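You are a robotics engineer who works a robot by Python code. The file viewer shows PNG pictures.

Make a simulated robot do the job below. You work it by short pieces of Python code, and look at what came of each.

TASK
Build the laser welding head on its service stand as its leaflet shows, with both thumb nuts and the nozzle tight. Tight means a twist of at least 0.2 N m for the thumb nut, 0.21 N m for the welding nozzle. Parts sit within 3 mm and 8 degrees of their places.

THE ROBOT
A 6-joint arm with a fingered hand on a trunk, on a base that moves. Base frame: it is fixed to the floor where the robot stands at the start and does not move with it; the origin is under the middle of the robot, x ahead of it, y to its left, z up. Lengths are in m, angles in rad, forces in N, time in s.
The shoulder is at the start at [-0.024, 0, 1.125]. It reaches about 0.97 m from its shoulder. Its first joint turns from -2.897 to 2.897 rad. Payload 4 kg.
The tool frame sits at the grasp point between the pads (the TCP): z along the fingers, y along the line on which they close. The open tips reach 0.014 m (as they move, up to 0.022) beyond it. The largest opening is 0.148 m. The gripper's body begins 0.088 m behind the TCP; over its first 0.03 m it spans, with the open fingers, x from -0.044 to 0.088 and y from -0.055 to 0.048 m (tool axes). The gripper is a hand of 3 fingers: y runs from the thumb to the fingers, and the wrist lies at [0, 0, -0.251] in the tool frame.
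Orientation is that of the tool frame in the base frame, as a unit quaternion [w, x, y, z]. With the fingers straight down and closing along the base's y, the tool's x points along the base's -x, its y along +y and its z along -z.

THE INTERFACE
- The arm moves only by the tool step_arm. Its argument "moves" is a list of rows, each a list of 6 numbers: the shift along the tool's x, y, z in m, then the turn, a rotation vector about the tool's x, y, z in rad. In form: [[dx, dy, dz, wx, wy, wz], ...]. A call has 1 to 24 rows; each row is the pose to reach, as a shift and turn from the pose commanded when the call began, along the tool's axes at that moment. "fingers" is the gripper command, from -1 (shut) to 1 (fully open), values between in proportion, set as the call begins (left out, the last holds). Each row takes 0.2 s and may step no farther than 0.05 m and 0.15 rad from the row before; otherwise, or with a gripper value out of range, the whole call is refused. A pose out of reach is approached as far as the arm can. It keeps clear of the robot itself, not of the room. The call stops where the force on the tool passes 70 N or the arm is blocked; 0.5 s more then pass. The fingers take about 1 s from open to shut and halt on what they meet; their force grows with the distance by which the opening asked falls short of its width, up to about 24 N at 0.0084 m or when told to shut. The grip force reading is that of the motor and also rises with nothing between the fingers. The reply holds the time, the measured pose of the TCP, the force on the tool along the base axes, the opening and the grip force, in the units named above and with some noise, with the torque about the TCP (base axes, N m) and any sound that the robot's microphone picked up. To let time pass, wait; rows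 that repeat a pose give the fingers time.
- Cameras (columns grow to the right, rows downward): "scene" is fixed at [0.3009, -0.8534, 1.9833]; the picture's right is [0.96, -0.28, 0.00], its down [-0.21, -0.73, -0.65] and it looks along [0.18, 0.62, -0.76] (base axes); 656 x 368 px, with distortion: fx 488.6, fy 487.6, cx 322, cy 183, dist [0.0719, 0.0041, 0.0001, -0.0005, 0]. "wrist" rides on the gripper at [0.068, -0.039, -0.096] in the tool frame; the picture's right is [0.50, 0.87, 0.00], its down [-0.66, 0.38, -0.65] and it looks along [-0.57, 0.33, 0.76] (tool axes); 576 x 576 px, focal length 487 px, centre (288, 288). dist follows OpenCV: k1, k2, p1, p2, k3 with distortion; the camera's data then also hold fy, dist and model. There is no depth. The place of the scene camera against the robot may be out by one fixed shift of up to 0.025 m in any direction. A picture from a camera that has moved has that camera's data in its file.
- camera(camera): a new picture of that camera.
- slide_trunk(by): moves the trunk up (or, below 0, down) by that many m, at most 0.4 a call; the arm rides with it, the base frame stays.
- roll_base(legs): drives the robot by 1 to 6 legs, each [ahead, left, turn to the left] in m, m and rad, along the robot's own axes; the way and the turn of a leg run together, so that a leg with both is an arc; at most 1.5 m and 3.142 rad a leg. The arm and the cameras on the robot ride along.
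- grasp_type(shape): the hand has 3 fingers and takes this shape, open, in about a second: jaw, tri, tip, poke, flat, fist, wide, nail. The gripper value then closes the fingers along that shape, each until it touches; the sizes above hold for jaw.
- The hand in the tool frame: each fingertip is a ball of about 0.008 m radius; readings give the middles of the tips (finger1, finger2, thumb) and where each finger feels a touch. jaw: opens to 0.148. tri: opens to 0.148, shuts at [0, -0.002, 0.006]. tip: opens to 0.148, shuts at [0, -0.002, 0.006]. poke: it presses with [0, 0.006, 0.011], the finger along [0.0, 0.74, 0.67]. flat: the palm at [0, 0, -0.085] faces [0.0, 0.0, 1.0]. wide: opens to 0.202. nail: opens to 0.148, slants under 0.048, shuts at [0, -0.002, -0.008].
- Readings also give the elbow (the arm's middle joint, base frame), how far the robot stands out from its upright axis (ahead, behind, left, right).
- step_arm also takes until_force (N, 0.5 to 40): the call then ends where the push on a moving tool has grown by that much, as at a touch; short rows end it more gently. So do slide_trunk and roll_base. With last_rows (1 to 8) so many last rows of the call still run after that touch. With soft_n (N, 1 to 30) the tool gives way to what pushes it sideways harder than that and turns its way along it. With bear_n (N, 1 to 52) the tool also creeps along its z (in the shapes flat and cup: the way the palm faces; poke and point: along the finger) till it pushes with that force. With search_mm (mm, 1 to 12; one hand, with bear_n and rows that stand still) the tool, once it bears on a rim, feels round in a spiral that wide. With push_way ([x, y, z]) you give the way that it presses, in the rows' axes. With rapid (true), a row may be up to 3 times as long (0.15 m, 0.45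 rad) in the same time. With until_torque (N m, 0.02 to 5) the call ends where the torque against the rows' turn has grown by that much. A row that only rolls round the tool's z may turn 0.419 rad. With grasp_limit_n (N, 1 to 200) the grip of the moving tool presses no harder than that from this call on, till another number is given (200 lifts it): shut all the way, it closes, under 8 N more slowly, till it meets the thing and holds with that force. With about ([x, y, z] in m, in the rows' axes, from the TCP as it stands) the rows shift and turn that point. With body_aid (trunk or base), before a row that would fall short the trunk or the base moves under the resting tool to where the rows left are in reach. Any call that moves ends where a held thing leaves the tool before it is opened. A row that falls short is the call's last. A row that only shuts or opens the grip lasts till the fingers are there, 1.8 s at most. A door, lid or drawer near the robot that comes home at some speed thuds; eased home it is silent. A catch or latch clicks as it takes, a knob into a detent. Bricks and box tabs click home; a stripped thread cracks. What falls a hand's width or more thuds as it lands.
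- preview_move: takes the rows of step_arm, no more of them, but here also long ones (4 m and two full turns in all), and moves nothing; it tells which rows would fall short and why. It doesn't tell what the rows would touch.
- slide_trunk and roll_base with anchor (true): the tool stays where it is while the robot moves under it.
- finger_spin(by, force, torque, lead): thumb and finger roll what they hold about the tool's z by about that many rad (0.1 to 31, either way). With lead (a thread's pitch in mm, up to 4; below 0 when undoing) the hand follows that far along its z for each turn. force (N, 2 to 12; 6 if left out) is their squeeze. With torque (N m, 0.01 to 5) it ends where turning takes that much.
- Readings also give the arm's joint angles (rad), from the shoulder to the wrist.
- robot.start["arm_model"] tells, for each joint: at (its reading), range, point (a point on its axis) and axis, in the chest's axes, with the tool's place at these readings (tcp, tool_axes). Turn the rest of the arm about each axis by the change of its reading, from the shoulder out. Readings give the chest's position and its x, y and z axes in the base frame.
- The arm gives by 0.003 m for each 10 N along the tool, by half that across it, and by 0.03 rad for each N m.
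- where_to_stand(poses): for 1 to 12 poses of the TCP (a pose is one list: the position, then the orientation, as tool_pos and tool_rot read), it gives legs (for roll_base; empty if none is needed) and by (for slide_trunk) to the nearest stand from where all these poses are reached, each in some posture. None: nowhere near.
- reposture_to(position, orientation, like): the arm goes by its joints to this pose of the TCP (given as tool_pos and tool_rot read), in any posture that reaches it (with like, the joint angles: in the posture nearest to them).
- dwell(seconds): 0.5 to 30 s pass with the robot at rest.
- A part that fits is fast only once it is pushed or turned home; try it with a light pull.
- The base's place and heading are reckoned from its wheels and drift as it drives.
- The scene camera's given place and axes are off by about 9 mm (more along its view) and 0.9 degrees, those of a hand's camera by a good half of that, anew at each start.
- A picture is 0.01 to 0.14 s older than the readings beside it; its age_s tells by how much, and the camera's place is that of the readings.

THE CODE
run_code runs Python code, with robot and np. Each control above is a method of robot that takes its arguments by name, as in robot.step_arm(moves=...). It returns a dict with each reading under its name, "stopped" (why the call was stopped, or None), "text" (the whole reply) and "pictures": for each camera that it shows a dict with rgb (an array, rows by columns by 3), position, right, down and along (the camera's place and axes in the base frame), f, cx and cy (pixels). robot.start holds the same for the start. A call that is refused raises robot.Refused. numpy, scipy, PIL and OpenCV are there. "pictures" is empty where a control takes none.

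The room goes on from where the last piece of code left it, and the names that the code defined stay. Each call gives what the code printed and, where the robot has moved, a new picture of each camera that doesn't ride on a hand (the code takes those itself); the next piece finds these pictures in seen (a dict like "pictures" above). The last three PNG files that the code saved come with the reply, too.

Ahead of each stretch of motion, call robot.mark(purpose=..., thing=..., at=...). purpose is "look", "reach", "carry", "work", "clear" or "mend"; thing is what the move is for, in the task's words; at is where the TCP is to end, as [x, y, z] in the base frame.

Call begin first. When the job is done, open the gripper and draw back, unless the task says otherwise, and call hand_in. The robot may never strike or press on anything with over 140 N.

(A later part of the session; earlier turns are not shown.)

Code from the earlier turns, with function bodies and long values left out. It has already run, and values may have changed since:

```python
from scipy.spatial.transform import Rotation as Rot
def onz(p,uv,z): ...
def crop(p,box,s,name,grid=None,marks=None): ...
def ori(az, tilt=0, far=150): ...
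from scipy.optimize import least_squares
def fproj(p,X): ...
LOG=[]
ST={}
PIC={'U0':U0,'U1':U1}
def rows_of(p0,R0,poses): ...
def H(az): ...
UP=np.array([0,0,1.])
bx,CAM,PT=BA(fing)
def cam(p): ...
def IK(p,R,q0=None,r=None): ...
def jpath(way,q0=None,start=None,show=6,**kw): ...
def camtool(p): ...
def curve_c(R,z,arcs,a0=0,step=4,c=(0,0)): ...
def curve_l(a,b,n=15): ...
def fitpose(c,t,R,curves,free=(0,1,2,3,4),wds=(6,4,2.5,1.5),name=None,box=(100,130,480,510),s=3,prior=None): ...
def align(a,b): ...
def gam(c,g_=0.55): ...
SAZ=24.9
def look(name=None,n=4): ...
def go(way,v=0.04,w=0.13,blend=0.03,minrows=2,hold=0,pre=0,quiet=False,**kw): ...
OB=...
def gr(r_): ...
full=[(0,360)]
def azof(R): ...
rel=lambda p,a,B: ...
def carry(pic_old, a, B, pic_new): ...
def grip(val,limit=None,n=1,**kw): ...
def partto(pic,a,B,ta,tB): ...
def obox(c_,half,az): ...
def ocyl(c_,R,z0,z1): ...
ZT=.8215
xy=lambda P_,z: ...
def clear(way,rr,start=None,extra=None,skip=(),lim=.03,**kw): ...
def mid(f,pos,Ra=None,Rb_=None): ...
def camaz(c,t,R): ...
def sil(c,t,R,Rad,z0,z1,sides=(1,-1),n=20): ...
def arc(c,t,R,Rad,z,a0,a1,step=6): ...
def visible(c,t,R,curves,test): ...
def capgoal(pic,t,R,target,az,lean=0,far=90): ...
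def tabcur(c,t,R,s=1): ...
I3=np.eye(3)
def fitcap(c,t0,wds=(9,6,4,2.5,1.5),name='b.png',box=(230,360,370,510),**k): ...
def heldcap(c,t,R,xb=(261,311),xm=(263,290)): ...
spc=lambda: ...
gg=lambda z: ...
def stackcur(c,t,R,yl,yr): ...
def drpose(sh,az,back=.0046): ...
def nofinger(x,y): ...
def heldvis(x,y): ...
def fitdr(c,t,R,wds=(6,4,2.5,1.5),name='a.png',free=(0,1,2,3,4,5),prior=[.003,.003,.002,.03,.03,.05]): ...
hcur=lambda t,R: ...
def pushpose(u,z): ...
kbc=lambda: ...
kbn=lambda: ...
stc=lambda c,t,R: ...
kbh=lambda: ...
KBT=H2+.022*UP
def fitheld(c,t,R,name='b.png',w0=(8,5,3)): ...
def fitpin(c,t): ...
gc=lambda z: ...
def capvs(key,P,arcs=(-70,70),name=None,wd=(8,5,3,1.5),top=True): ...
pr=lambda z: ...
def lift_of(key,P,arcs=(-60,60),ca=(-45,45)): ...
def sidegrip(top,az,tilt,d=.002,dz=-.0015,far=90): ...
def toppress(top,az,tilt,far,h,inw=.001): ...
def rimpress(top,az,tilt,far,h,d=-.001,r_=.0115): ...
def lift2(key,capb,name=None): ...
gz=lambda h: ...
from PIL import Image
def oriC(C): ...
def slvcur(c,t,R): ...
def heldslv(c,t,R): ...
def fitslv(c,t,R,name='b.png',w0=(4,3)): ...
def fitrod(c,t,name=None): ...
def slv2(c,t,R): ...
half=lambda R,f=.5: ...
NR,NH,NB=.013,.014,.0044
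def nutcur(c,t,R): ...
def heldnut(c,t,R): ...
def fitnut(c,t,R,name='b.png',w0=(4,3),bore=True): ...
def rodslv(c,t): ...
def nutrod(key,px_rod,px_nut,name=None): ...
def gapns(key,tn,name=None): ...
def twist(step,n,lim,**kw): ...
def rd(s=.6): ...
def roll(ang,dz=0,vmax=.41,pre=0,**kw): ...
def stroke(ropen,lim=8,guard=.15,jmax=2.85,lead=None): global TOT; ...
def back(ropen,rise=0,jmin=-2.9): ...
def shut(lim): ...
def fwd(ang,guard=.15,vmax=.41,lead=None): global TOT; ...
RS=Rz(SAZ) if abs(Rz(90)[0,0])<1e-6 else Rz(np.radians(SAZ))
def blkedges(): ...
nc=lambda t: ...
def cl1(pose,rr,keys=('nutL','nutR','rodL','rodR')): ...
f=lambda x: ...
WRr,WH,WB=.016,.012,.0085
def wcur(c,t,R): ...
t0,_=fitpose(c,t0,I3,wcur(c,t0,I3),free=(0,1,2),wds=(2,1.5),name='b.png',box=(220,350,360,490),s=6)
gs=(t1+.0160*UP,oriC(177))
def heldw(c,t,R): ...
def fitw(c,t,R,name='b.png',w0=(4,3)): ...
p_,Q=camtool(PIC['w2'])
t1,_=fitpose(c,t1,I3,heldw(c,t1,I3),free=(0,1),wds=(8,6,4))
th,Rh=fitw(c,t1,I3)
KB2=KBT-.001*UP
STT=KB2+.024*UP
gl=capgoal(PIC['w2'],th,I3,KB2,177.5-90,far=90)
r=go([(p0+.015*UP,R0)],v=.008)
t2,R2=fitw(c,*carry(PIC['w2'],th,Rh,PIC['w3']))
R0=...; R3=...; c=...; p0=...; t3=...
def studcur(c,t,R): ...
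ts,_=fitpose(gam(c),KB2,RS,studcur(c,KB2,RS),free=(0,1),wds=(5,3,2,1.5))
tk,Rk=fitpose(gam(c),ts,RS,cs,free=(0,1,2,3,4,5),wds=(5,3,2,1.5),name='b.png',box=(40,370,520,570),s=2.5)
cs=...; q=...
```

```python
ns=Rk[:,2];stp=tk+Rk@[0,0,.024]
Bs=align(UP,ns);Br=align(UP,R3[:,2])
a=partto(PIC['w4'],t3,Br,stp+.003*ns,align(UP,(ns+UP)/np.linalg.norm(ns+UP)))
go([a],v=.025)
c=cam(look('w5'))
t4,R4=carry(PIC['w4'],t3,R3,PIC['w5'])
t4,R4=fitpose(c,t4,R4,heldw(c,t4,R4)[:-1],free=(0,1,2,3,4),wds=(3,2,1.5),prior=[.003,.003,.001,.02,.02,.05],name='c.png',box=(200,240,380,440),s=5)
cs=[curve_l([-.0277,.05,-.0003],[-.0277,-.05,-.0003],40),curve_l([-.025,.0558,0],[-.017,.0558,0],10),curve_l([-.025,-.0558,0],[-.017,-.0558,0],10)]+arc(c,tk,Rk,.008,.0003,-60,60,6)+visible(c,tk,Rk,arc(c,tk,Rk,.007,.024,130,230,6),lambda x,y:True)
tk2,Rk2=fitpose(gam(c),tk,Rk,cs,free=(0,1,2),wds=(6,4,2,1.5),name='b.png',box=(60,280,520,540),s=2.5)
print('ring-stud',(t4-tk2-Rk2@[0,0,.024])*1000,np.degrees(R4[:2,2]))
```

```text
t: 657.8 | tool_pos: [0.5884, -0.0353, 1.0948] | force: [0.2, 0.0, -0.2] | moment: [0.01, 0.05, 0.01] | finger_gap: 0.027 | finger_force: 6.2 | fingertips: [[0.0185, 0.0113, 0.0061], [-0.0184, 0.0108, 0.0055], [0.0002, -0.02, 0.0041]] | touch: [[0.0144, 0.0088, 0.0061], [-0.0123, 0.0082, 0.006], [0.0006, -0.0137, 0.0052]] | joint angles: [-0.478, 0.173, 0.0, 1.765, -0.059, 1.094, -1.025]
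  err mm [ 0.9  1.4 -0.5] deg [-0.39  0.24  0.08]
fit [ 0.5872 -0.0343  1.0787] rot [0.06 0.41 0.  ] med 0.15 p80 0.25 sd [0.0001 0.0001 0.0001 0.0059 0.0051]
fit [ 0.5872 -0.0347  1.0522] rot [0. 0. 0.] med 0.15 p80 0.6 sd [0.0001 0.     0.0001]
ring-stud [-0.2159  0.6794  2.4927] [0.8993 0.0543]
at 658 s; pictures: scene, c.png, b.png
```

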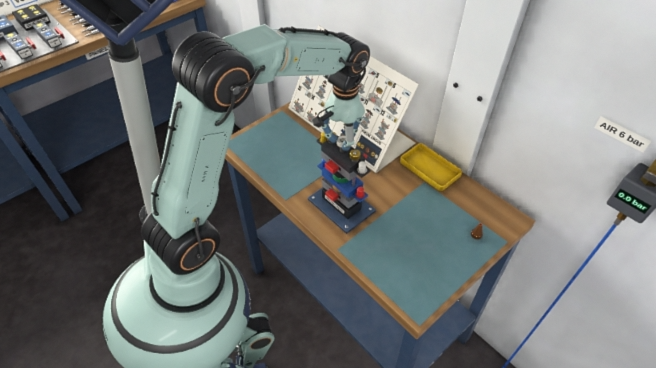

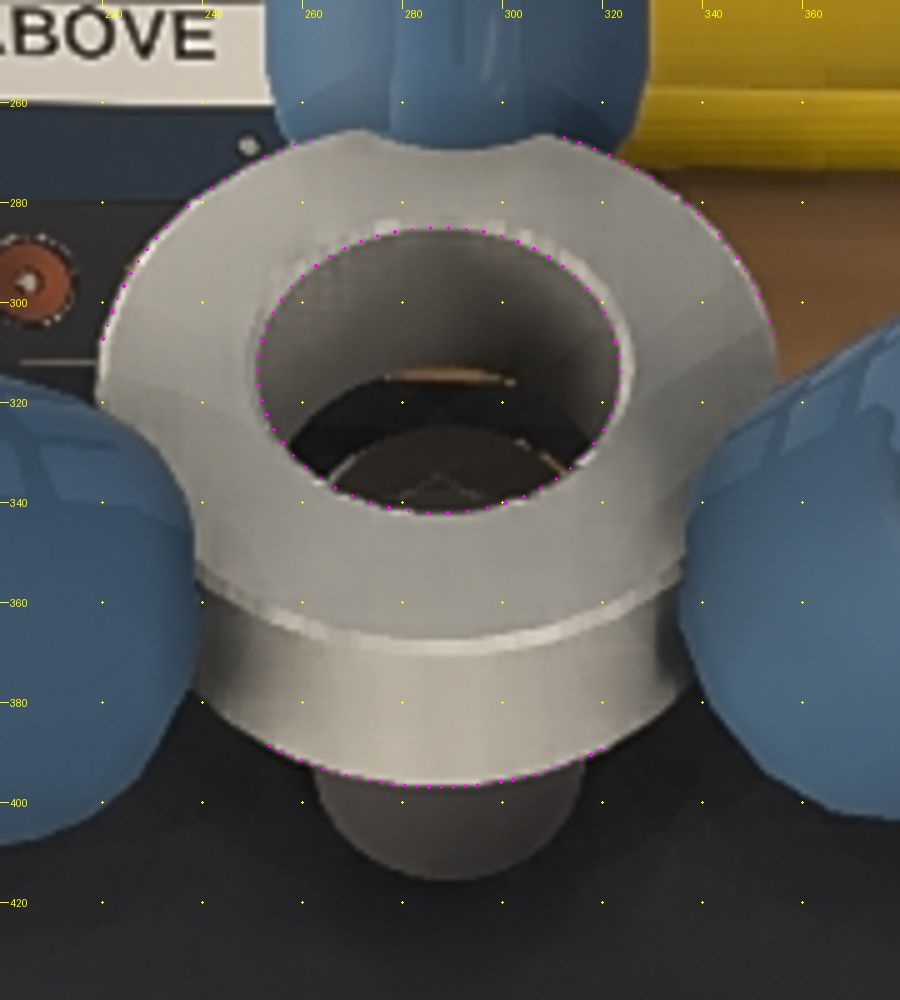

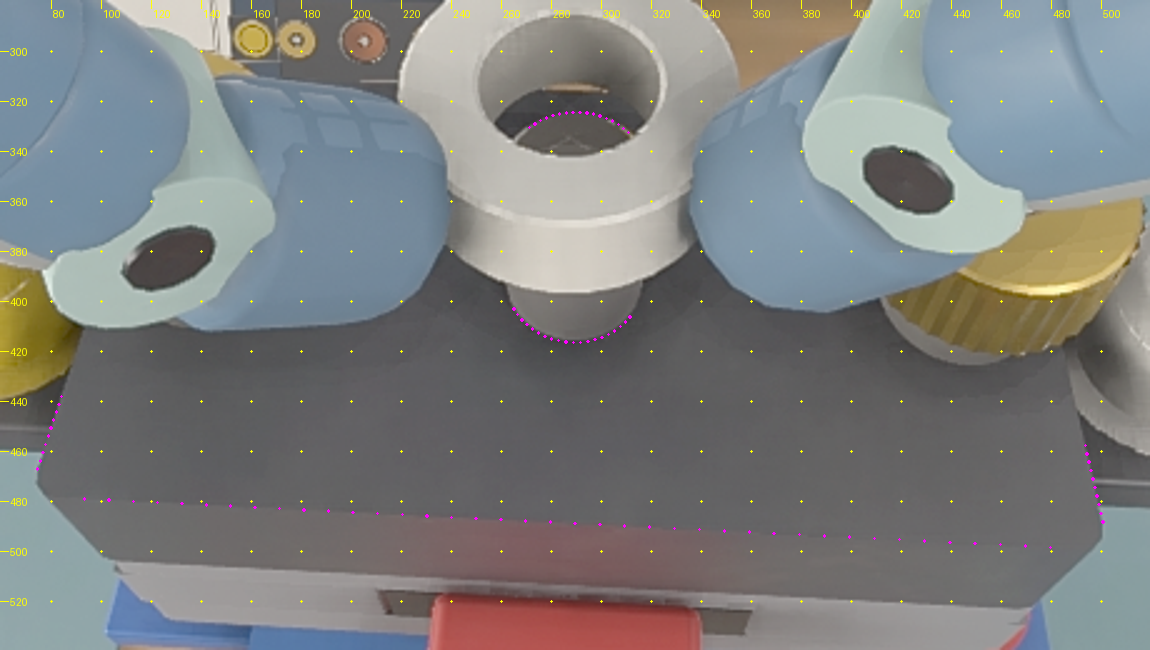

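```python
p0,R0=ST['cmd'];d=np.array([.0002,-.0006,0])
r=go([(p0+d-.001*ns,R0),(p0+d-.0272*ns,R0)],v=.004,blend=.001,until_force=3)
c=cam(look('w6'))
t5,R5=carry(PIC['w5'],t4,R4,PIC['w6'])
cw=lambda t,R:heldw(c,t,R)[:-2]+arc(c,t,R,WB,WH-.0003,-70,70,6)
t5,R5=fitpose(c,t5,R5,cw(t5,R5),free=(0,1,2,3,4),wds=(4,3,2,1.5),prior=[.003,.003,.001,.02,.02,.05],name='c.png',box=(200,220,380,420),s=5)
print(t5-tk2,np.degrees(R5[:2,2]),rel(PIC['w6'],t5,R5)[0])
Image.fromarray(PIC['w6']['rgb']).save('a.png')
```

```text
t: 659.9 | tool_pos: [0.5883, -0.0358, 1.0668] | force: [-0.2, 0.9, 0.1] | moment: [0.02, -0.01, -0.05] | finger_gap: 0.0261 | finger_force: 7.0 | fingertips: [[0.0176, 0.0098, 0.005], [-0.018, 0.0093, 0.0059], [0.0006, -0.0188, 0.0052]] | touch: [[0.0133, 0.0089, 0.0054], [-0.0126, 0.0075, 0.0066], [-0.0003, -0.0148, 0.0051]] | joint angles: [-0.471, 0.201, 0.0, 1.808, -0.061, 1.021, -1.026]
  err mm [ 0.9 -0.7 -1.1] deg [-0.04  0.08 -0.03]
fit [ 0.5876 -0.0361  1.0511] rot [ 1.32 -1.45  0.  ] med 0.1 p80 0.22 sd [0.0001 0.0001 0.0001 0.0089 0.0074]
[ 0.0004 -0.0013 -0.0011] [-0.4688 -1.2376] [0.0001 0.001  0.0161]
at 660 s; pictures: scene, c.png, a.png
```

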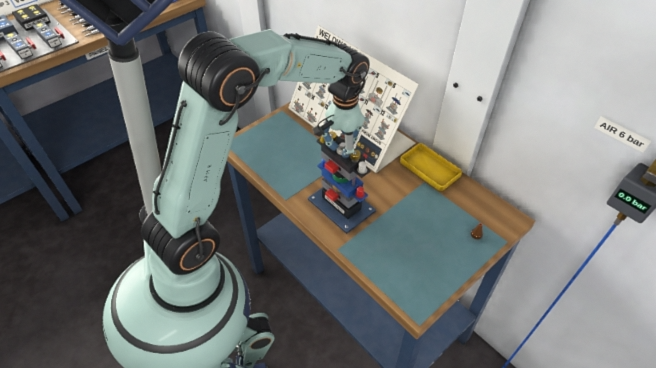

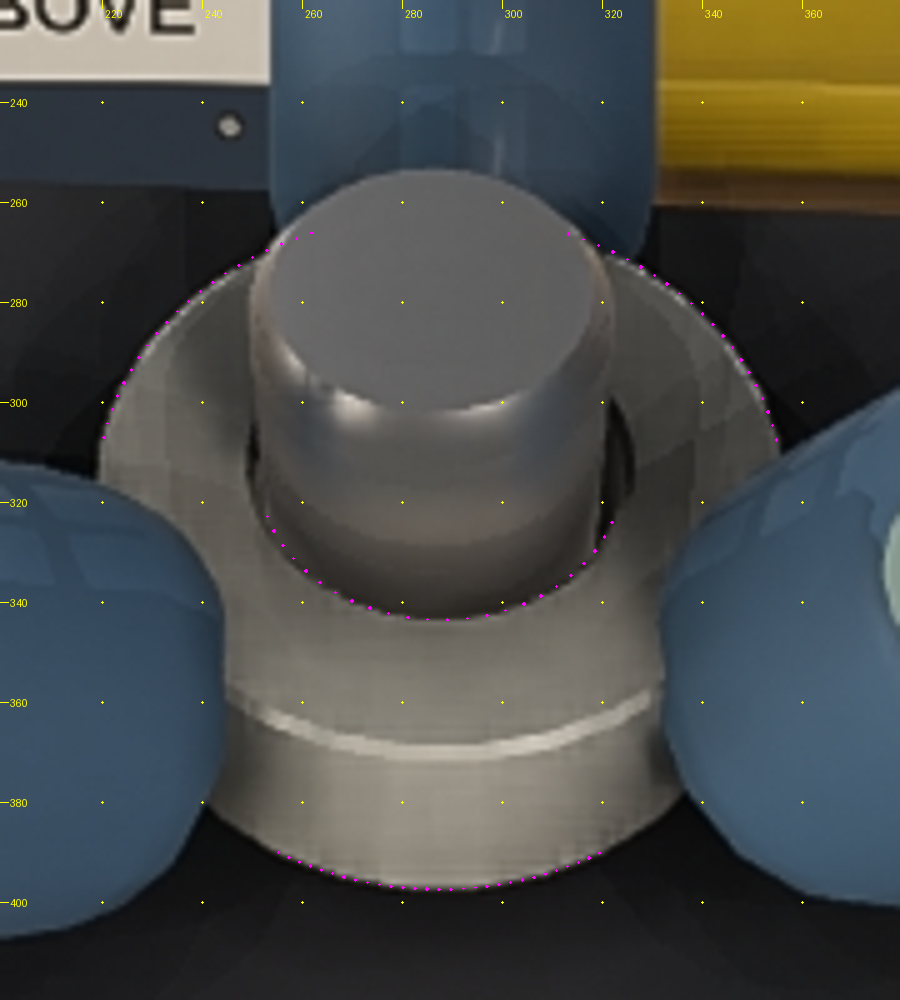

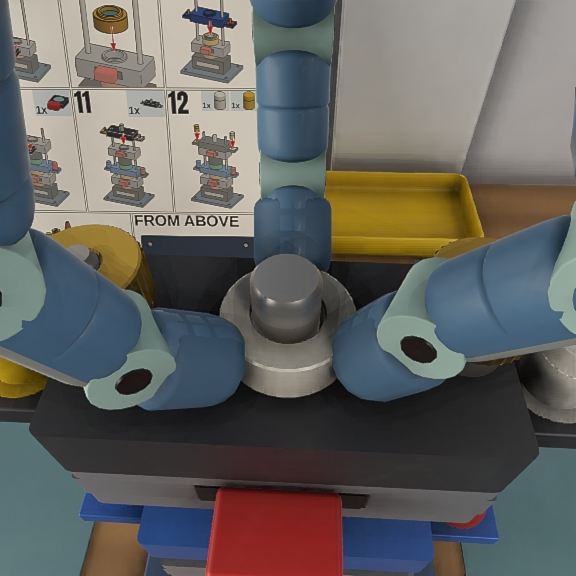

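```python
N0=xy(PT['noz'],ZT)
for k in ['g1','g2','g3','g4','e1','e2','e3']:
    c_=cam(PIC[k]);print(k,fproj(c_,N0+.02*UP)[0].round(),np.linalg.norm(c_['position']-N0).round(3))
k='e2';c_=cam(PIC[k]);uv=fproj(c_,N0+.025*UP)[0];crop(PIC[k],(int(uv[0])-60,int(uv[1])-70,int(uv[0])+60,int(uv[1])+70),7,'a.png',grid=20)
k='g2';c_=cam(PIC[k]);uv=fproj(c_,N0+.025*UP)[0];crop(PIC[k],(int(uv[0])-60,int(uv[1])-70,int(uv[0])+60,int(uv[1])+70),7,'b.png',grid=20)
for z in(.84,.86,.92):
    for tilt in(0,5,10,15):
        R_=ori(0,tilt,177-0+0) if False else align(-UP,-UP*np.cos(np.radians(tilt))+H(0)*np.sin(np.radians(tilt)))@oriC(177)
        q,e,ok=IK(xy(N0,z),R_,np.array([0,1.1,0,.7,0,1.2,-1.5]));print(z,tilt,np.round(q,2),round(e,4),ok)
```

```text
g1 [266. 248.] 0.276
g2 [275. 192.] 0.238
g3 [270. 121.] 0.222
g4 [272. 214.] 0.245
e1 [309. 176.] 0.227
e2 [319.  68.] 0.201
e3 [319.  69.] 0.201
0.84 0 [ 0.02  1.38  0.    0.21  0.    1.38 -1.54] 0.0155 True
0.84 5 [ 0.02  1.32  0.    0.34  0.    1.26 -1.54] 0.0 True
0.84 10 [ 0.02  1.15  0.    0.72  0.01  0.97 -1.54] 0.0 True
0.84 15 [ 0.02  1.06  0.    0.91  0.01  0.77 -1.54] 0.0 True
0.86 0 [ 0.02  1.36  0.    0.21  0.    1.41 -1.54] 0.015 True
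0.86 5 [ 0.02  1.28  0.    0.37  0.    1.27 -1.54] 0.0 True
0.86 10 [ 0.02  1.11  0.    0.73  0.01  0.99 -1.54] 0.0 True
0.86 15 [ 0.02  1.03  0.    0.92  0.01  0.8  -1.54] 0.0 True
0.92 0 [ 0.02  1.27  0.    0.21  0.    1.49 -1.54] 0.016 True
0.92 5 [ 0.02  1.22  0.    0.32  0.    1.38 -1.54] 0.0 True
0.92 10 [ 0.02  1.03  0.    0.71  0.01  1.09 -1.54] 0.0 True
0.92 15 [ 0.02  0.94  0.    0.92  0.01  0.89 -1.54] 0.0 True
at 660 s; pictures: a.png, b.png
```

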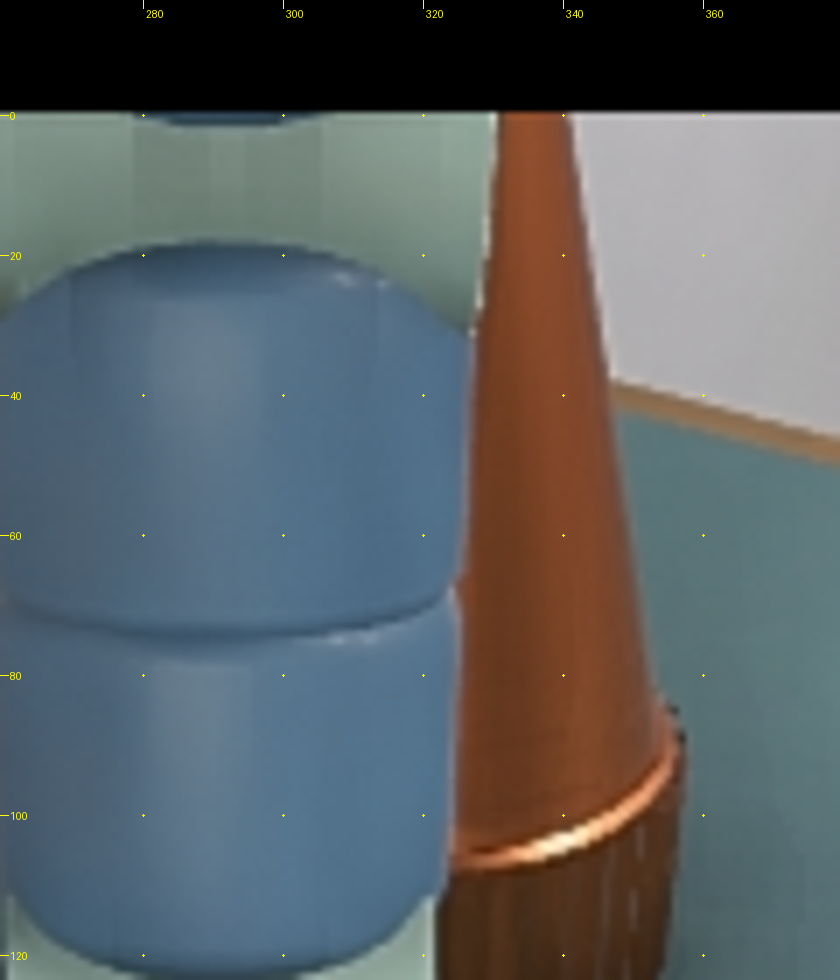

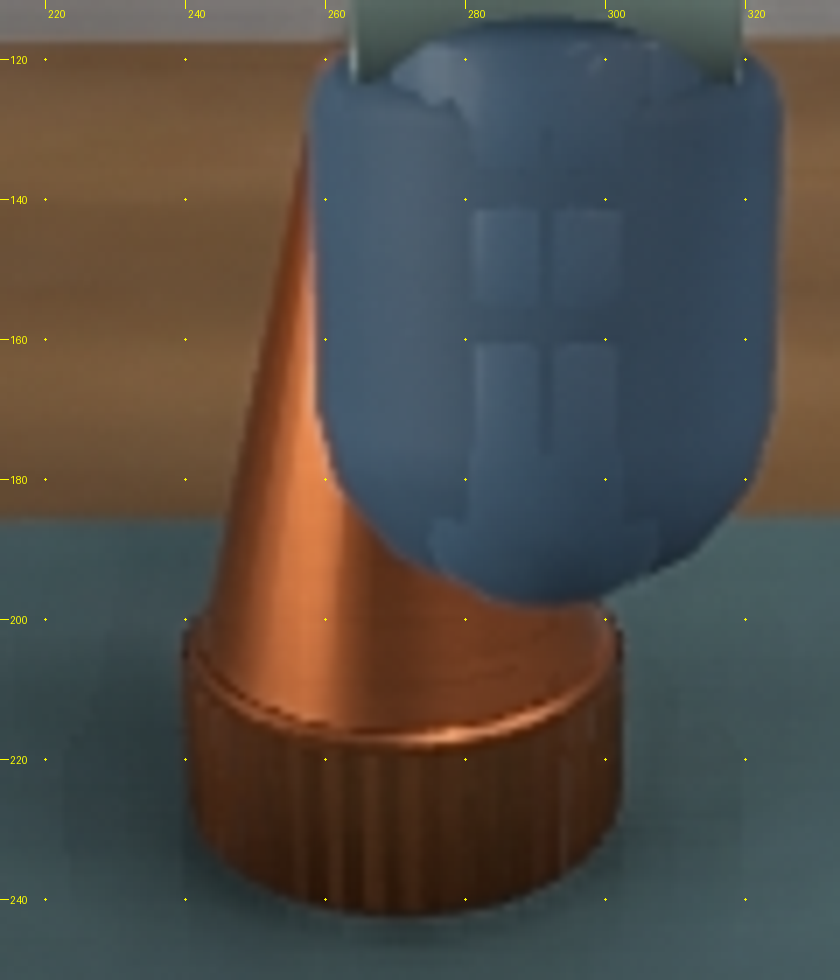

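```python
c_=cam(PIC['g2'])
for Rn_ in(.0145,.015,.0155):
    tb,_=fitpose(gam(c_),N0,I3,arc(c_,N0,I3,Rn_+.0002,.0005,-80,80,4)+sil(c_,N0,I3,Rn_+.0002,.002,.011),free=(0,1),wds=(8,5,3,1.5))
    tt_,_=fitpose(gam(c_),tb+.0135*UP,I3,arc(c_,tb,I3,Rn_,0,-70,70,4),free=(2,),wds=(4,3,1.5));print(Rn_,tt_[2]-ZT)
for k,px in(('n5',[163.8,179]),):
    c_=cam(PIC[k]);tb,_=fitpose(gam(c_),N0,I3,arc(c_,N0,I3,.0152,.0005,-80,80,4)+sil(c_,N0,I3,.0152,.002,.011),free=(0,1),wds=(5,3,1.5))
    zs=np.linspace(.03,.07,81);uv=fproj(c_,tb+zs[:,None]*UP);i=np.argmin(np.linalg.norm(uv-px,axis=1));print(k,tb,zs[i],uv[i])
    print('top R',np.linalg.norm(onz(c_,[159.6,179],ZT+zs[i])-onz(c_,[168.3,179.3],ZT+zs[i]))/2)
c_=cam(PIC['n0']);uv=fproj(c_,N0+.007*UP)[0];crop(PIC['n0'],(0,0,100,80),9,'a.png',grid=20,marks=fproj(c_,np.vstack([curve_c(.015,z,full,step=10)[0] for z in(0,.014)])+tb))
print(robot.where_to_stand(poses=[list(map(float,xy(N0,.85)))+list(map(float,np.roll(Rot.from_matrix(oriC(177)).as_quat(),1))),list(map(float,xy(N0,.92)))+list(map(float,np.roll(Rot.from_matrix(oriC(177)).as_quat(),1))),list(map(float,KBT+.09*UP))+list(map(float,np.roll(Rot.from_matrix(oriC(177)).as_quat(),1)))])['text'])
print([(e['t'],e['robot x, y, heading']) for i,e in enumerate(LOG) if i==0 or e['robot x, y, heading']!=LOG[i-1]['robot x, y, heading']][:10])
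```

```text
fit [ 0.9131 -0.2468  0.8215] rot [0. 0. 0.] med 0.24 p80 0.57 sd [0.0001 0.0001]
fit [ 0.9131 -0.2468  0.8348] rot [0. 0. 0.] med 0.06 p80 0.17 sd [0.0001]
0.0145 0.013259471732984474
fit [ 0.9137 -0.2463  0.8215] rot [0. 0. 0.] med 0.38 p80 0.44 sd [0.0002 0.0001]
fit [ 0.9137 -0.2463  0.8347] rot [0. 0. 0.] med 0.12 p80 0.21 sd [0.0001]
0.015 0.013150522246713536
fit [ 0.9136 -0.2457  0.8215] rot [0. 0. 0.] med 0.06 p80 0.26 sd [0.0002 0.0001]
fit [ 0.9136 -0.2457  0.8347] rot [0. 0. 0.] med 0.21 p80 0.32 sd [0.0001]
0.0155 0.013233059064000186
fit [ 0.9129 -0.2497  0.8215] rot [0. 0. 0.] med 0.16 p80 0.28 sd [0.0002 0.0002]
n5 [ 0.9129 -0.2497  0.8215] 0.051000000000000004 [163.8395 178.9677]
top R 0.004362701606537154
legs: [[0.225, 0.0, 0.0]]
by: 0.0
[(2.7, [0.1909, -0.2379, -0.004]), (5.6, [0.1912, -0.2382, -0.004]), (158.5, [0.1911, -0.2382, -0.004]), (160.0, [0.1912, -0.2382, -0.004]), (183.3, [0.1911, -0.2382, -0.004]), (184.6, [0.1912, -0.2382, -0.004]), (306.2, [0.1912, -0.2383, -0.004]), (307.6, [0.1912, -0.2382, -0.004]), (312.3, [0.1911, -0.2382, -0.002]), (314.9, [0.1912, -0.2382, -0.004])]
at 660 s; pictures: scene, a.png
```

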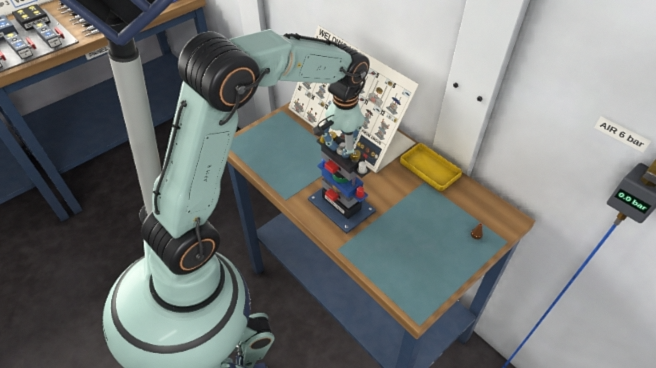

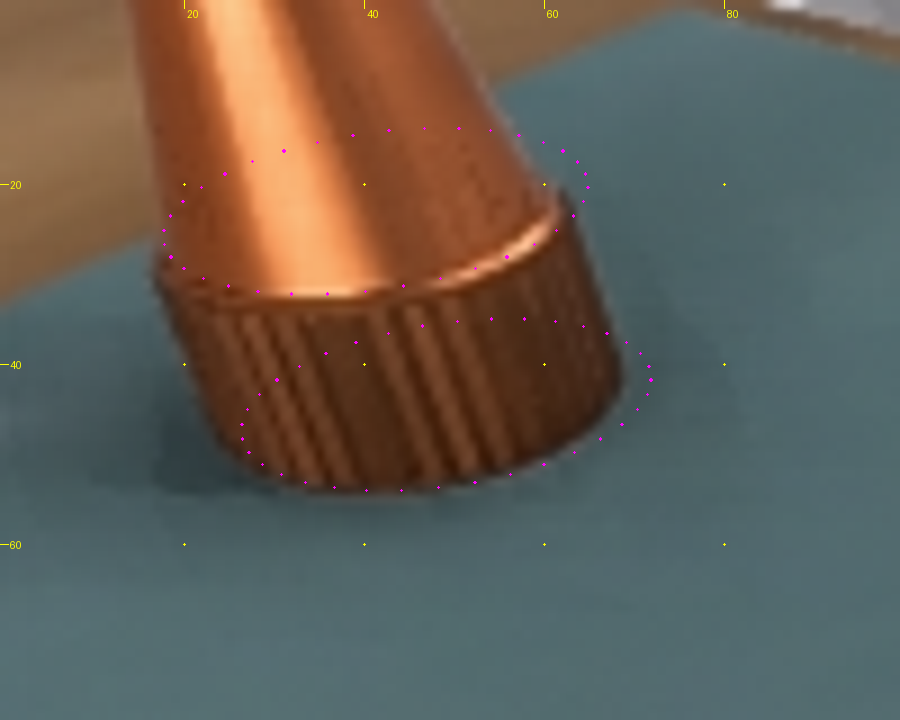

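```python
N0=np.array([.913,-.248,ZT])
p0,R0=ST['cmd']
for tgt in[(N0+.0175*UP,oriC(177)),(N0+.075*UP,oriC(177)),(N0+.0175*UP+[.02,0,0],oriC(177))]:
    print(robot.preview_move(moves=rows_of(p0,R0,[(p0+.06*UP,R0),tgt]))['text']);print()
def oriT(C,tilt,az=0): return align(-UP,-UP*np.cos(np.radians(tilt))+H(az)*np.sin(np.radians(tilt)))@oriC(C)
for tilt in(4,5,6,7):
    print(tilt,robot.preview_move(moves=rows_of(p0,R0,[(p0+.06*UP,R0),(N0+.075*UP,oriT(177,tilt)),(N0+.0175*UP,oriT(177,tilt))]))['text'])
print(robot.start.get('text','')[:1500])
```

```text
would fall short: row 2 (row 2: the arm is stretched; short by 0.032 m and 0.0 rad; no clear posture reaches the last pose from here; it does with the base 0.1 m ahead and 0.0 to the left; it does with the tool turned by [0.349, -0.384, 0.0] rad about the base axes; with body_aid the robot looks for a place from which the rows are in reach)
fingertips at the last pose, as now bent (base frame): [[0.898, -0.234, 0.834], [0.933, -0.237, 0.833], [0.914, -0.264, 0.834]]

would fall short: row 2 (row 2: the arm is stretched; short by 0.03 m and 0.0 rad; no clear posture reaches the last pose from here; it does with the base 0.1 m ahead and 0.0 to the left; it does with the tool turned by [0.349, -0.384, 0.0] rad about the base axes; with body_aid the robot looks for a place from which the rows are in reach)
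fingertips at the last pose, as now bent (base frame): [[0.898, -0.234, 0.892], [0.932, -0.237, 0.891], [0.914, -0.264, 0.892]]

would fall short: row 2 (row 2: the arm is stretched; short by 0.06 m and 0.0 rad; no clear posture reaches the last pose from here; it does with the base 0.1 m ahead and 0.0 to the left; it does with the tool turned by [-0.017, -0.524, 0.0] rad about the base axes; with body_aid the robot looks for a place from which the rows are in reach)
fingertips at the last pose, as now bent (base frame): [[0.918, -0.234, 0.834], [0.953, -0.237, 0.833], [0.934, -0.264, 0.834]]

4 would fall short: row 2, 3 (row 2: the arm is stretched; short by 0.006 m and 0.0 rad; no clear posture reaches the last pose from here; it does with the base 0.1 m ahead and 0.0 to the left; it does with the tool turned by [-0.017, -0.262, 0.0] rad about the base axes; with body_aid the robot looks for a place from which the rows are in reach)
fingertips at the last pose, as now bent (base frame): [[0.898, -0.234, 0.833], [0.933, -0.237, 0.835], [0.915, -0.264, 0.834]]
5 every row is in reach
fingertips at the last pose, as now bent (base frame): [[0.898, -0.234, 0.833], [0.933, -0.237, 0.835], [0.915, -0.264, 0.834]]
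6 every row is in reach
fingertips at the last pose, as now bent (base frame): [[0.898, -0.234, 0.832], [0.933, -0.237, 0.835], [0.915, -0.264, 0.834]]
7 every row is in reach
fingertips at the last pose, as now bent (base frame): [[0.899, -0.234, 0.832], [0.933, -0.237, 0.835], [0.915, -0.264, 0.834]]
t: 0.0
tool_pos: [0.309, 0.1533, 1.2031]
tool_rot: [-0.001, 0.0, 1.0, 0.0]
force: [0.2, 0.4, 0.3]
moment: [-0.01, 0.03, -0.02]
finger_gap: 0.1479
finger_force: 0.1
shape: jaw
fingertips: [[0.0707, 0.0403, 0.0059], [-0.0707, 0.0406, 0.0059], [-0.0002, -0.0816, 0.0069]]
joint angles: [-0.49, -0.159, 0.0, 1.857, -0.065, 1.326, -1.068]
elbow: [0.0087, -0.0082, 1.5024]
trunk travel left (down, up): [-0.275, 0.042]
robot x, y, heading: [0.0002, 0.0038, -0.002]
stands out: [0.392, 0.278, 0.349, 0.26]
chest position: [-0.0543, 0.0005, 1.1294]
chest axes: [[0.9912, 0.0, -0.1322], [0.0, 1.0, 0.0], [0.1322, 0.0, 0.9912]]
at 660 s; pictures: scene
```

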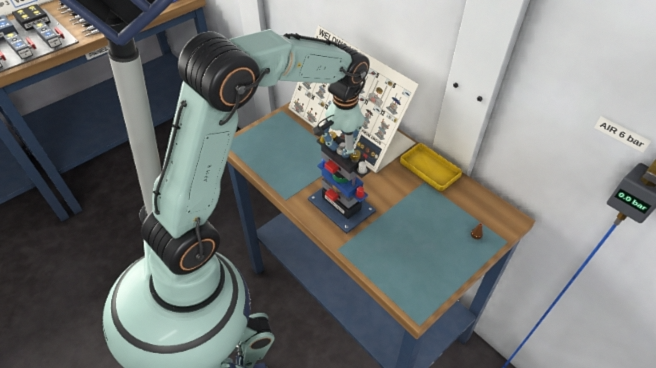

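```python
OB['wS']=ocyl(KBT,.016,KBT[2],KBT[2]+.012)
OB['noz']=ocyl(N0,.015,ZT,ZT+.051)
OB['tray']=obox([.864,-.043,ZT+.015],[.06,.09,.02],SAZ)
p0,R0=ST['cmd']
up=(p0+.04*UP,R0)
RN=oriT(150,6)
def nozpose(N,h=.0176): return (N+(h-.006)*UP-.006*RN[:,2],RN)
gs=nozpose(N0);hv=(gs[0]+.066*UP,RN)
way=[mid(.3,[.68,-.10,1.11],R0,RN),mid(.9,[.88,-.235,.95],R0,RN),hv]
jpath(way,start=up);clear(way,.03,start=up,lim=.06)
robot.mark(purpose='clear',thing='white ceramic ring',at=up[0].tolist())
go([(p0+.001*UP,R0)],v=.001,pre=2,hold=1,fingers=gr(.0255),grasp_limit_n=200)
go([up],v=.02)
c=cam(look('w7'));Image.fromarray(PIC['w7']['rgb']).save('c.png')
robot.mark(purpose='reach',thing='welding nozzle',at=gs[0].tolist())
go(way,v=.04,fingers=gr(.03))
c=cam(look('z0'))
Image.fromarray(PIC['z0']['rgb']).save('a.png')
crop(PIC['z0'],(210,320,370,510),5,'b.png',grid=20)
```

```text
rows 14 bad 0 min|j5| 1.02 max step [0.06 0.12 0.   0.17 0.01 0.11 0.02] end [ 0.01  1.18  0.    0.45  0.    1.27 -1.06]
clear {'rodL': (21, 'f10', 0.0), 'rodR': (14, 'th0', 1.0), 'noz': (21, 'th0', 14.0), 'kbS': (41, 'f10', 3.5), 'kbT': (55, 'f10', 4.75), 'studS': (19, 'f10', 1.25), 'ycapS': (49, 'f10', 0.0), 'wcapS': (34, 'th0', 2.0), 'slL': (33, 'f10', 0.0), 'slR': (30, 'th0', 0.75), 'nutR': (18, 'th0', 0.5), 'nutL': (19, 'f10', 0.0), 'wS': (30, 'f10', 0.75)}
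t: 661.7 | tool_pos: [0.5883, -0.0369, 1.0686] | force: [-0.3, 0.7, 0.2] | moment: [0.01, -0.01, -0.01] | finger_gap: 0.0347 | finger_force: 0.0 | fingertips: [[0.0227, 0.0124, 0.0048], [-0.0219, 0.012, 0.0056], [0.0009, -0.0252, 0.0056]] | touch: [-, -, [-0.0064, -0.037, -0.0094]] | joint angles: [-0.471, 0.199, 0.0, 1.81, -0.061, 1.023, -1.025]
  err mm [ 0.3  0.3 -0.6] deg [ 0.09 -0.01 -0.03]
t: 662.5 | tool_pos: [0.5869, -0.0364, 1.1073] | force: [-0.6, 0.6, -0.8] | moment: [0.0, 0.01, 0.01] | finger_gap: 0.0355 | finger_force: 0.1 | fingertips: [[0.0227, 0.0124, 0.0048], [-0.0219, 0.012, 0.0056], [0.0003, -0.0256, 0.0057]] | joint angles: [-0.476, 0.159, 0.0, 1.747, -0.058, 1.124, -1.026]
  err mm [-0.3  0.6 -0.6] deg [ 0.15  0.07 -0.02]
t: 665.7 | tool_pos: [0.9137, -0.2469, 0.9065] | force: [-0.4, 0.6, 0.8] | moment: [-0.01, 0.05, -0.01] | finger_gap: 0.0444 | finger_force: 0.1 | fingertips: [[0.0253, 0.0151, 0.0062], [-0.0254, 0.0152, 0.006], [0.0008, -0.0302, 0.0057]] | joint angles: [0.012, 1.183, 0.0, 0.443, 0.005, 1.272, -1.066]
  err mm [1.7 1.2 1. ] deg [ 0.24 -0.2   0.28]
at 666 s; pictures: scene, c.png, a.png, b.png
```

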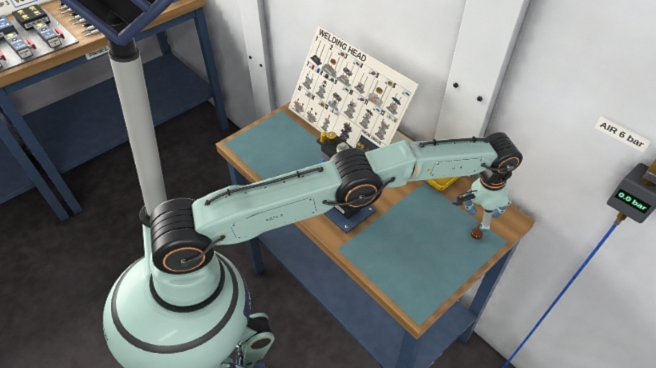

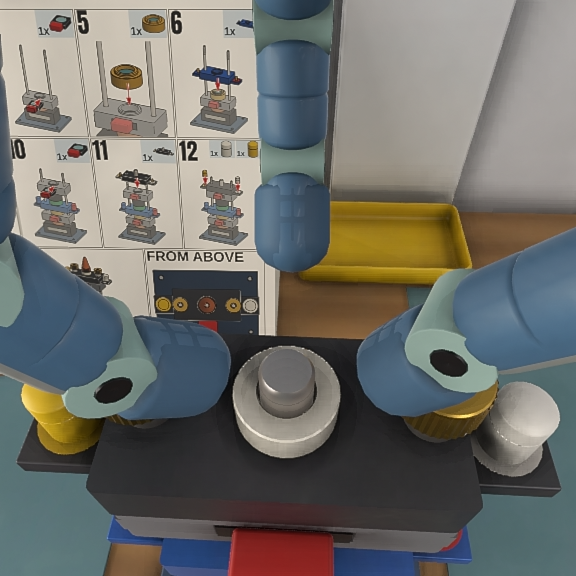

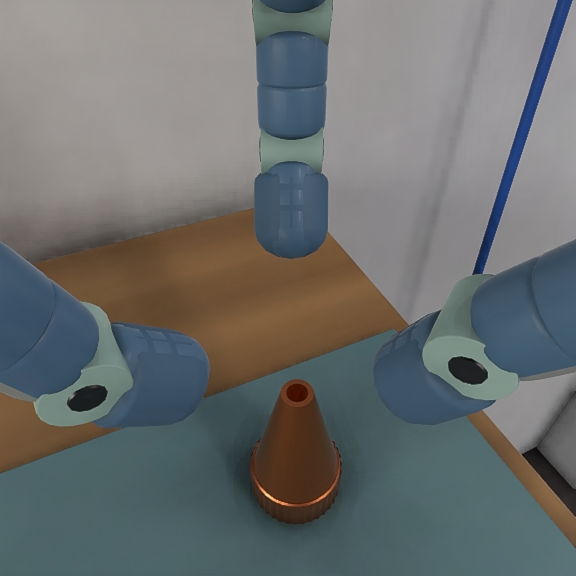

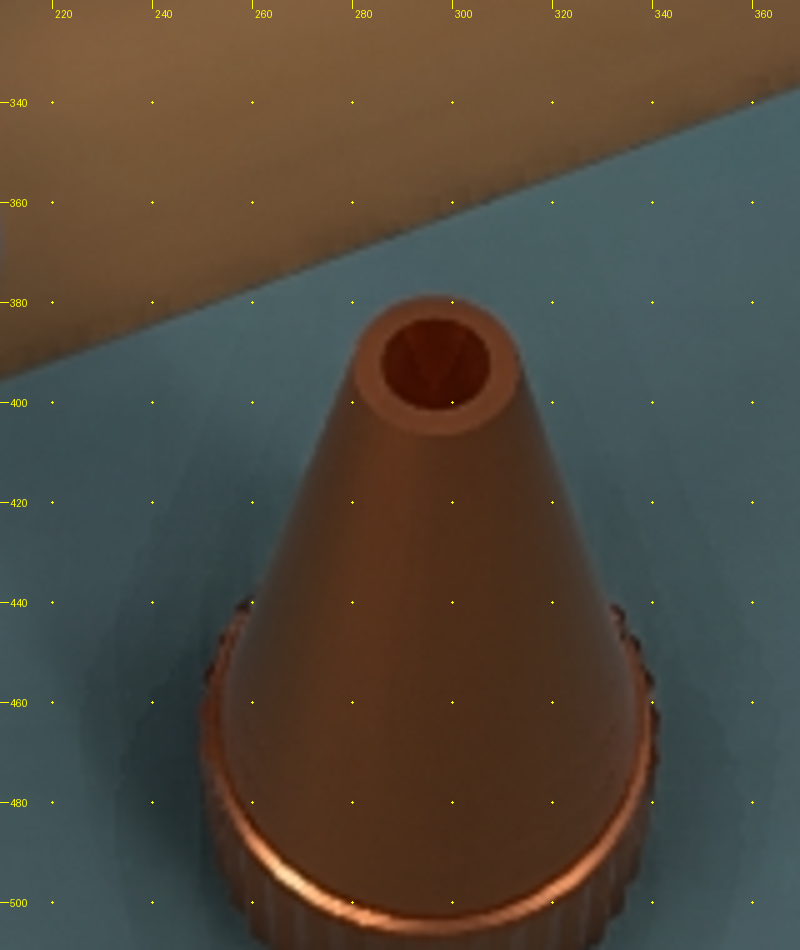

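```python
ZR,ZB,ZH,ZTp=.015,.014,.052,.0046
g_=gam(c)
bc=lambda t:arc(c,t,I3,ZR+.0002,.0008,-70,70,4)+arc(c,t,I3,ZR,ZB-.0007,-80,80,4)+sil(c,t,I3,ZR+.0002,.003,.012)
tz,_=fitpose(g_,N0,I3,bc(N0),free=(0,1),wds=(8,5,3,2))
tz,_=fitpose(g_,tz,I3,bc(tz),free=(0,1,2),wds=(2,1.5),name='b.png',box=(230,360,370,540),s=5)
print(tz-N0)
for k in range(2): fitpose(g_,tz,I3,[bc(tz)[k]],free=(2,),wds=(2,1.5))
zs=np.linspace(.03,.07,401);uv=fproj(c,tz+zs[:,None]*UP);i=np.argmin(np.linalg.norm(uv-[296.3,392],axis=1));print(zs[i],uv[i])
print('top R',np.linalg.norm(onz(c,[279.7,392],tz[2]+zs[i])-onz(c,[313.3,392],tz[2]+zs[i]))/2,np.linalg.norm(onz(c,[285.5,392],tz[2]+zs[i])-onz(c,[307.2,392],tz[2]+zs[i]))/2)
```

```text
fit [ 0.9133 -0.2482  0.8215] rot [0. 0. 0.] med 0.35 p80 0.78 sd [0.0001 0.0001]
fit [ 0.9146 -0.2484  0.8182] rot [0. 0. 0.] med 0.09 p80 0.35 sd [0.0002 0.     0.0006]
[ 0.0016 -0.0004 -0.0033]
fit [ 0.9146 -0.2484  0.8157] rot [0. 0. 0.] med 0.17 p80 0.44 sd [0.0002]
fit [ 0.9146 -0.2484  0.8183] rot [0. 0. 0.] med 0.19 p80 0.63 sd [0.0001]
0.0514 [295.1551 391.9305]
top R 0.004700037625586249 0.003035448888092533
at 666 s; pictures: b.png
```

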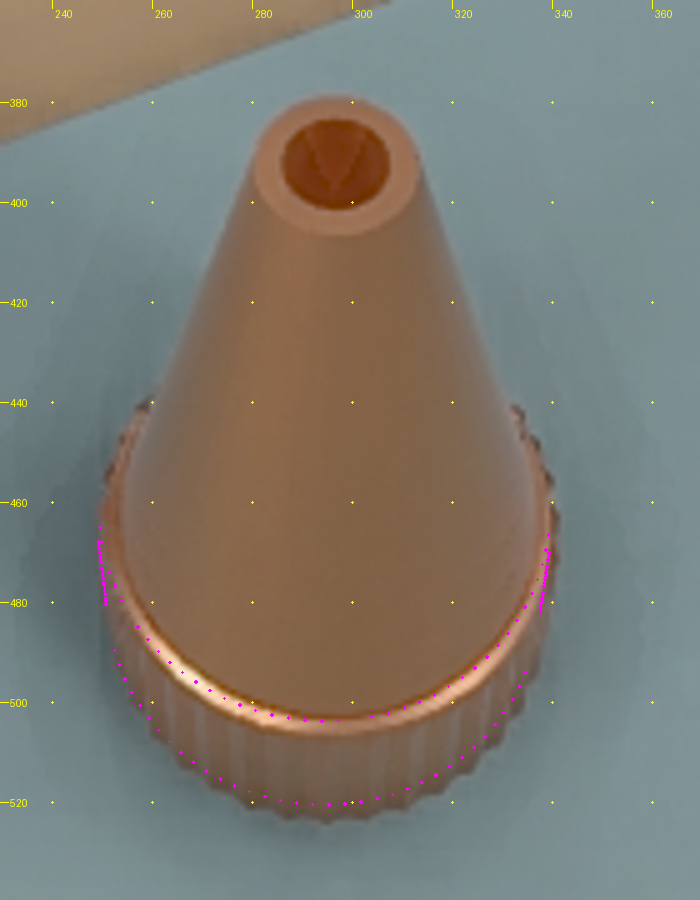

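```python
pn=onz(c,[295.5,523.5],ZT+.0008);dn=xy(pn,0)-xy(c['position'],0);dn/=np.linalg.norm(dn)
t0=xy(pn,ZT)+.0152*dn;print(t0)
print('R at rim',np.linalg.norm(onz(c,[249.5,465],ZT+.0135)-onz(c,[341.3,465],ZT+.0135))/2)
bc=lambda t:arc(c,t,I3,ZR+.0002,.0008,-70,70,4)+arc(c,t,I3,ZR,ZB-.0007,-70,70,4)+arc(c,t,I3,ZR+.0002,ZB-.0008,80,120,4)+arc(c,t,I3,ZR+.0002,ZB-.0008,-120,-80,4)
tz,_=fitpose(g_,t0,I3,bc(t0),free=(0,1,2),wds=(2,1.5),name='b.png',box=(230,360,370,540),s=5)
for k in range(2): fitpose(g_,tz,I3,[bc(tz)[k]],free=(2,),wds=(2,1.5))
uv=fproj(c,tz+zs[:,None]*UP);i=np.argmin(np.linalg.norm(uv-[296.3,392],axis=1));print(zs[i],uv[i])
print('top R',np.linalg.norm(onz(c,[279.7,392],tz[2]+zs[i])-onz(c,[313.3,392],tz[2]+zs[i]))/2,np.linalg.norm(onz(c,[285.5,392],tz[2]+zs[i])-onz(c,[307.2,392],tz[2]+zs[i]))/2)
```

```text
[ 0.9124 -0.2492  0.8215]
R at rim 0.01479620843268532
fit [ 0.9143 -0.2487  0.8171] rot [0. 0. 0.] med 0.25 p80 0.42 sd [0.0003 0.0001 0.0006]
fit [ 0.9143 -0.2487  0.8166] rot [0. 0. 0.] med 0.29 p80 0.42 sd [0.0002]
fit [ 0.9143 -0.2487  0.8172] rot [0. 0. 0.] med 0.07 p80 0.13 sd [0.0001]
0.053000000000000005 [296.3383 392.0599]
top R 0.004680089549680751 0.003022565722115891
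at 666 s; pictures: b.png
```

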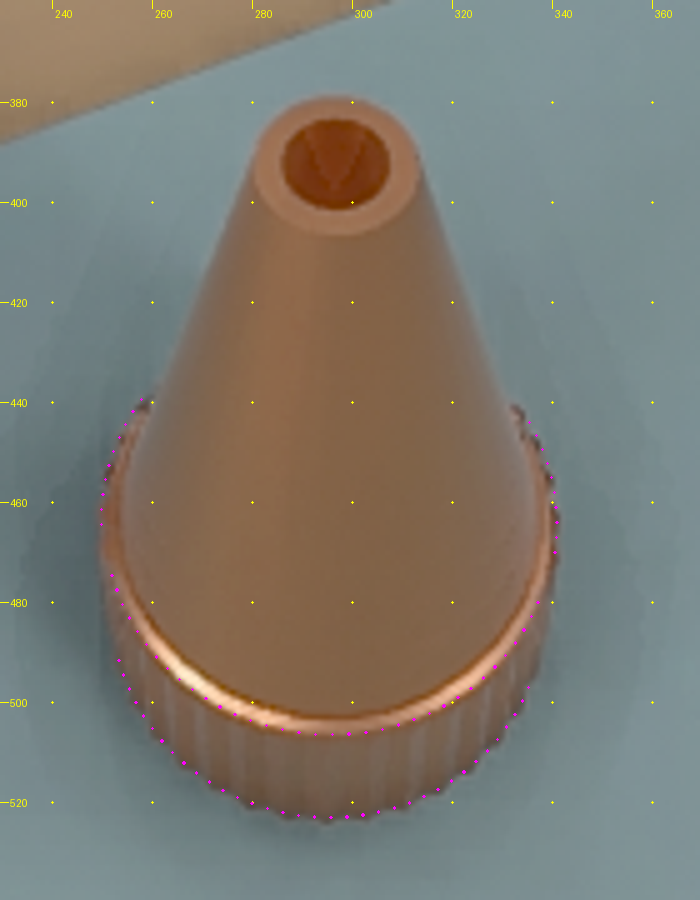

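```python
ZR,ZB,ZH=.0146,.0137,.0515
tz,_=fitpose(g_,t0,I3,bc(t0),free=(0,1,2),wds=(2,1.5),prior=[.003,.003,.0005,1,1,1]);print(tz)
gs=nozpose(tz)
go([(gs[0]+.008*UP,RN)],v=.025)
c=cam(look('z1'))
def nozcur(c,t,R): 
    x0=fproj(c,t+R@[0,0,.003])[0][0]
    return visible(c,t,R,arc(c,t,R,ZR+.0002,.0008,-70,70,3),lambda x,y:abs(x-x0)<30)+visible(c,t,R,arc(c,t,R,ZR,ZB-.0007,-70,70,3),lambda x,y:abs(x-x0)<34)+[curve_c(.0045,ZH,full,step=10),curve_c(.00293,ZH,full,step=15)]
t1,_=fitpose(gam(c),tz,I3,nozcur(c,tz,I3),free=(0,1),wds=(8,5,3))
t1,_=fitpose(gam(c),t1,I3,nozcur(c,t1,I3),free=(0,1,2),wds=(3,2,1.5),name='b.png',box=(190,130,390,440),s=3)
print(t1, rel(PIC['z1'],t1,I3)[0])
```

```text
fit [ 0.9122 -0.2487  0.8214] rot [0. 0. 0.] med 0.22 p80 0.42 sd [0.0002 0.     0.0005]
[ 0.9122 -0.2487  0.8214]
t: 667.0 | tool_pos: [0.9126, -0.2474, 0.847] | force: [-0.5, -0.5, -0.7] | moment: [-0.01, 0.0, 0.02] | finger_gap: 0.0444 | finger_force: 0.1 | fingertips: [[0.0253, 0.0151, 0.0062], [-0.0254, 0.0152, 0.006], [0.0008, -0.0302, 0.0057]] | joint angles: [0.012, 1.25, 0.0, 0.476, 0.005, 1.173, -1.059]
  err mm [ 1.1  1.8 -0.2] deg [ 0.05 -0.15 -0.36]
fit [ 0.914  -0.249   0.8214] rot [0. 0. 0.] med 0.49 p80 1.43 sd [0.0001 0.0001]
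fit [ 0.9137 -0.249   0.8216] rot [0. 0. 0.] med 0.06 p80 0.5 sd [0.0002 0.0001 0.0002]
[ 0.9137 -0.249   0.8216] [ 0.0006 -0.0028  0.0255]
at 667 s; pictures: scene, b.png
```

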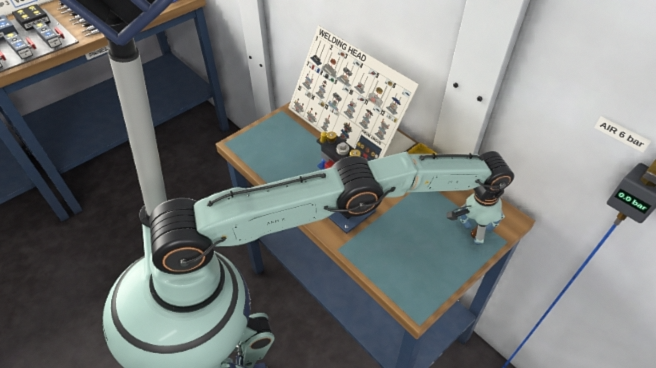

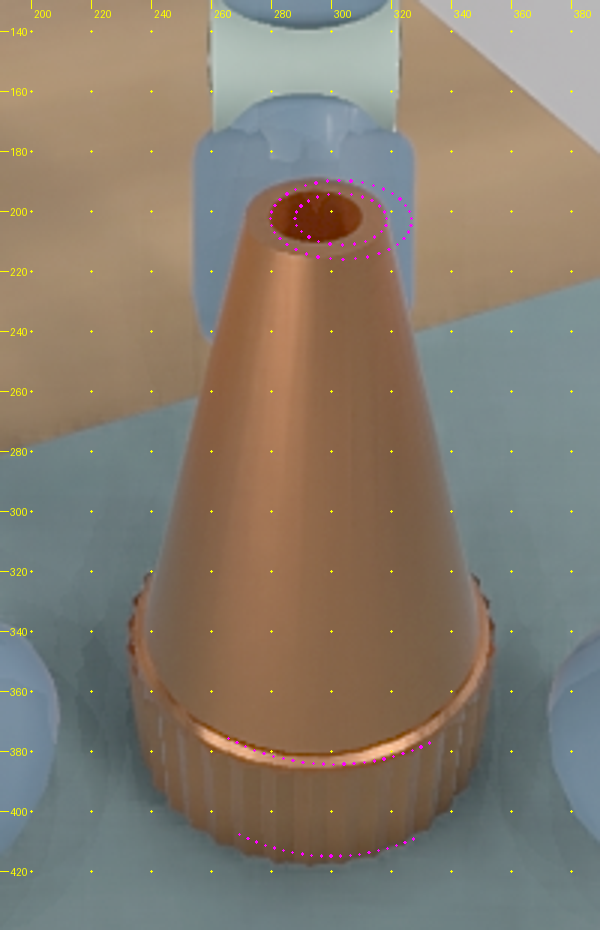

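```python
def seednoz(c,t,R,ptop,pbot,free=(0,1,2)):
    def f(y):
        x=np.zeros(6);x[list(free)]=y;tt=t+x[:3];RR_=R@Rot.from_rotvec(x[3:]).as_matrix()
        a,D=camaz(c,tt,RR_);P_=np.array([[0,0,ZH],H(a)*(ZR+.0002)+UP*.0008])@RR_.T+tt
        return np.concatenate([(fproj(c,P_)-np.array([ptop,pbot])).ravel(),x[2:3]*300])
    sl=least_squares(f,np.zeros(len(free)),x_scale=1e-3);x=np.zeros(6);x[list(free)]=sl.x
    return t+x[:3],R@Rot.from_rotvec(x[3:]).as_matrix()
t1,_=seednoz(c,tz,I3,[295,201.5],[293.5,417.5])
ncur=lambda t,R:nozcur(c,t,R)+arc(c,t,R,ZR+.0002,ZB-.0008,80,110,4)+arc(c,t,R,ZR+.0002,ZB-.0008,-110,-80,4)
t1,_=fitpose(gam(c),t1,I3,ncur(t1,I3),free=(0,1,2),wds=(2.5,1.5),name='b.png',box=(190,130,390,440),s=3)
print(t1, rel(PIC['z1'],t1,I3)[0])
for k in range(6): fitpose(gam(c),t1,I3,[ncur(t1,I3)[k]],free=(2,) if k<4 else (1,),wds=(2,1.5))
```

```text
fit [ 0.9129 -0.2474  0.8223] rot [0. 0. 0.] med 0.12 p80 0.33 sd [0.0001 0.     0.0001]
[ 0.9129 -0.2474  0.8223] [ 0.0021 -0.0018  0.0247]
fit [ 0.9129 -0.2474  0.8217] rot [0. 0. 0.] med 0.26 p80 0.45 sd [0.0001]
fit [ 0.9129 -0.2474  0.8223] rot [0. 0. 0.] med 0.07 p80 0.12 sd [0.0001]
fit [ 0.9129 -0.2474  0.8223] rot [0. 0. 0.] med 0.11 p80 0.23 sd [0.]
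fit [ 0.9129 -0.2474  0.8223] rot [0. 0. 0.] med 0.12 p80 0.16 sd [0.]
fit [ 0.9129 -0.247   0.8223] rot [0. 0. 0.] med 0.14 p80 0.69 sd [0.0001]
fit [ 0.9129 -0.2475  0.8223] rot [0. 0. 0.] med 0.27 p80 0.46 sd [0.0001]
at 667 s; pictures: b.png
```

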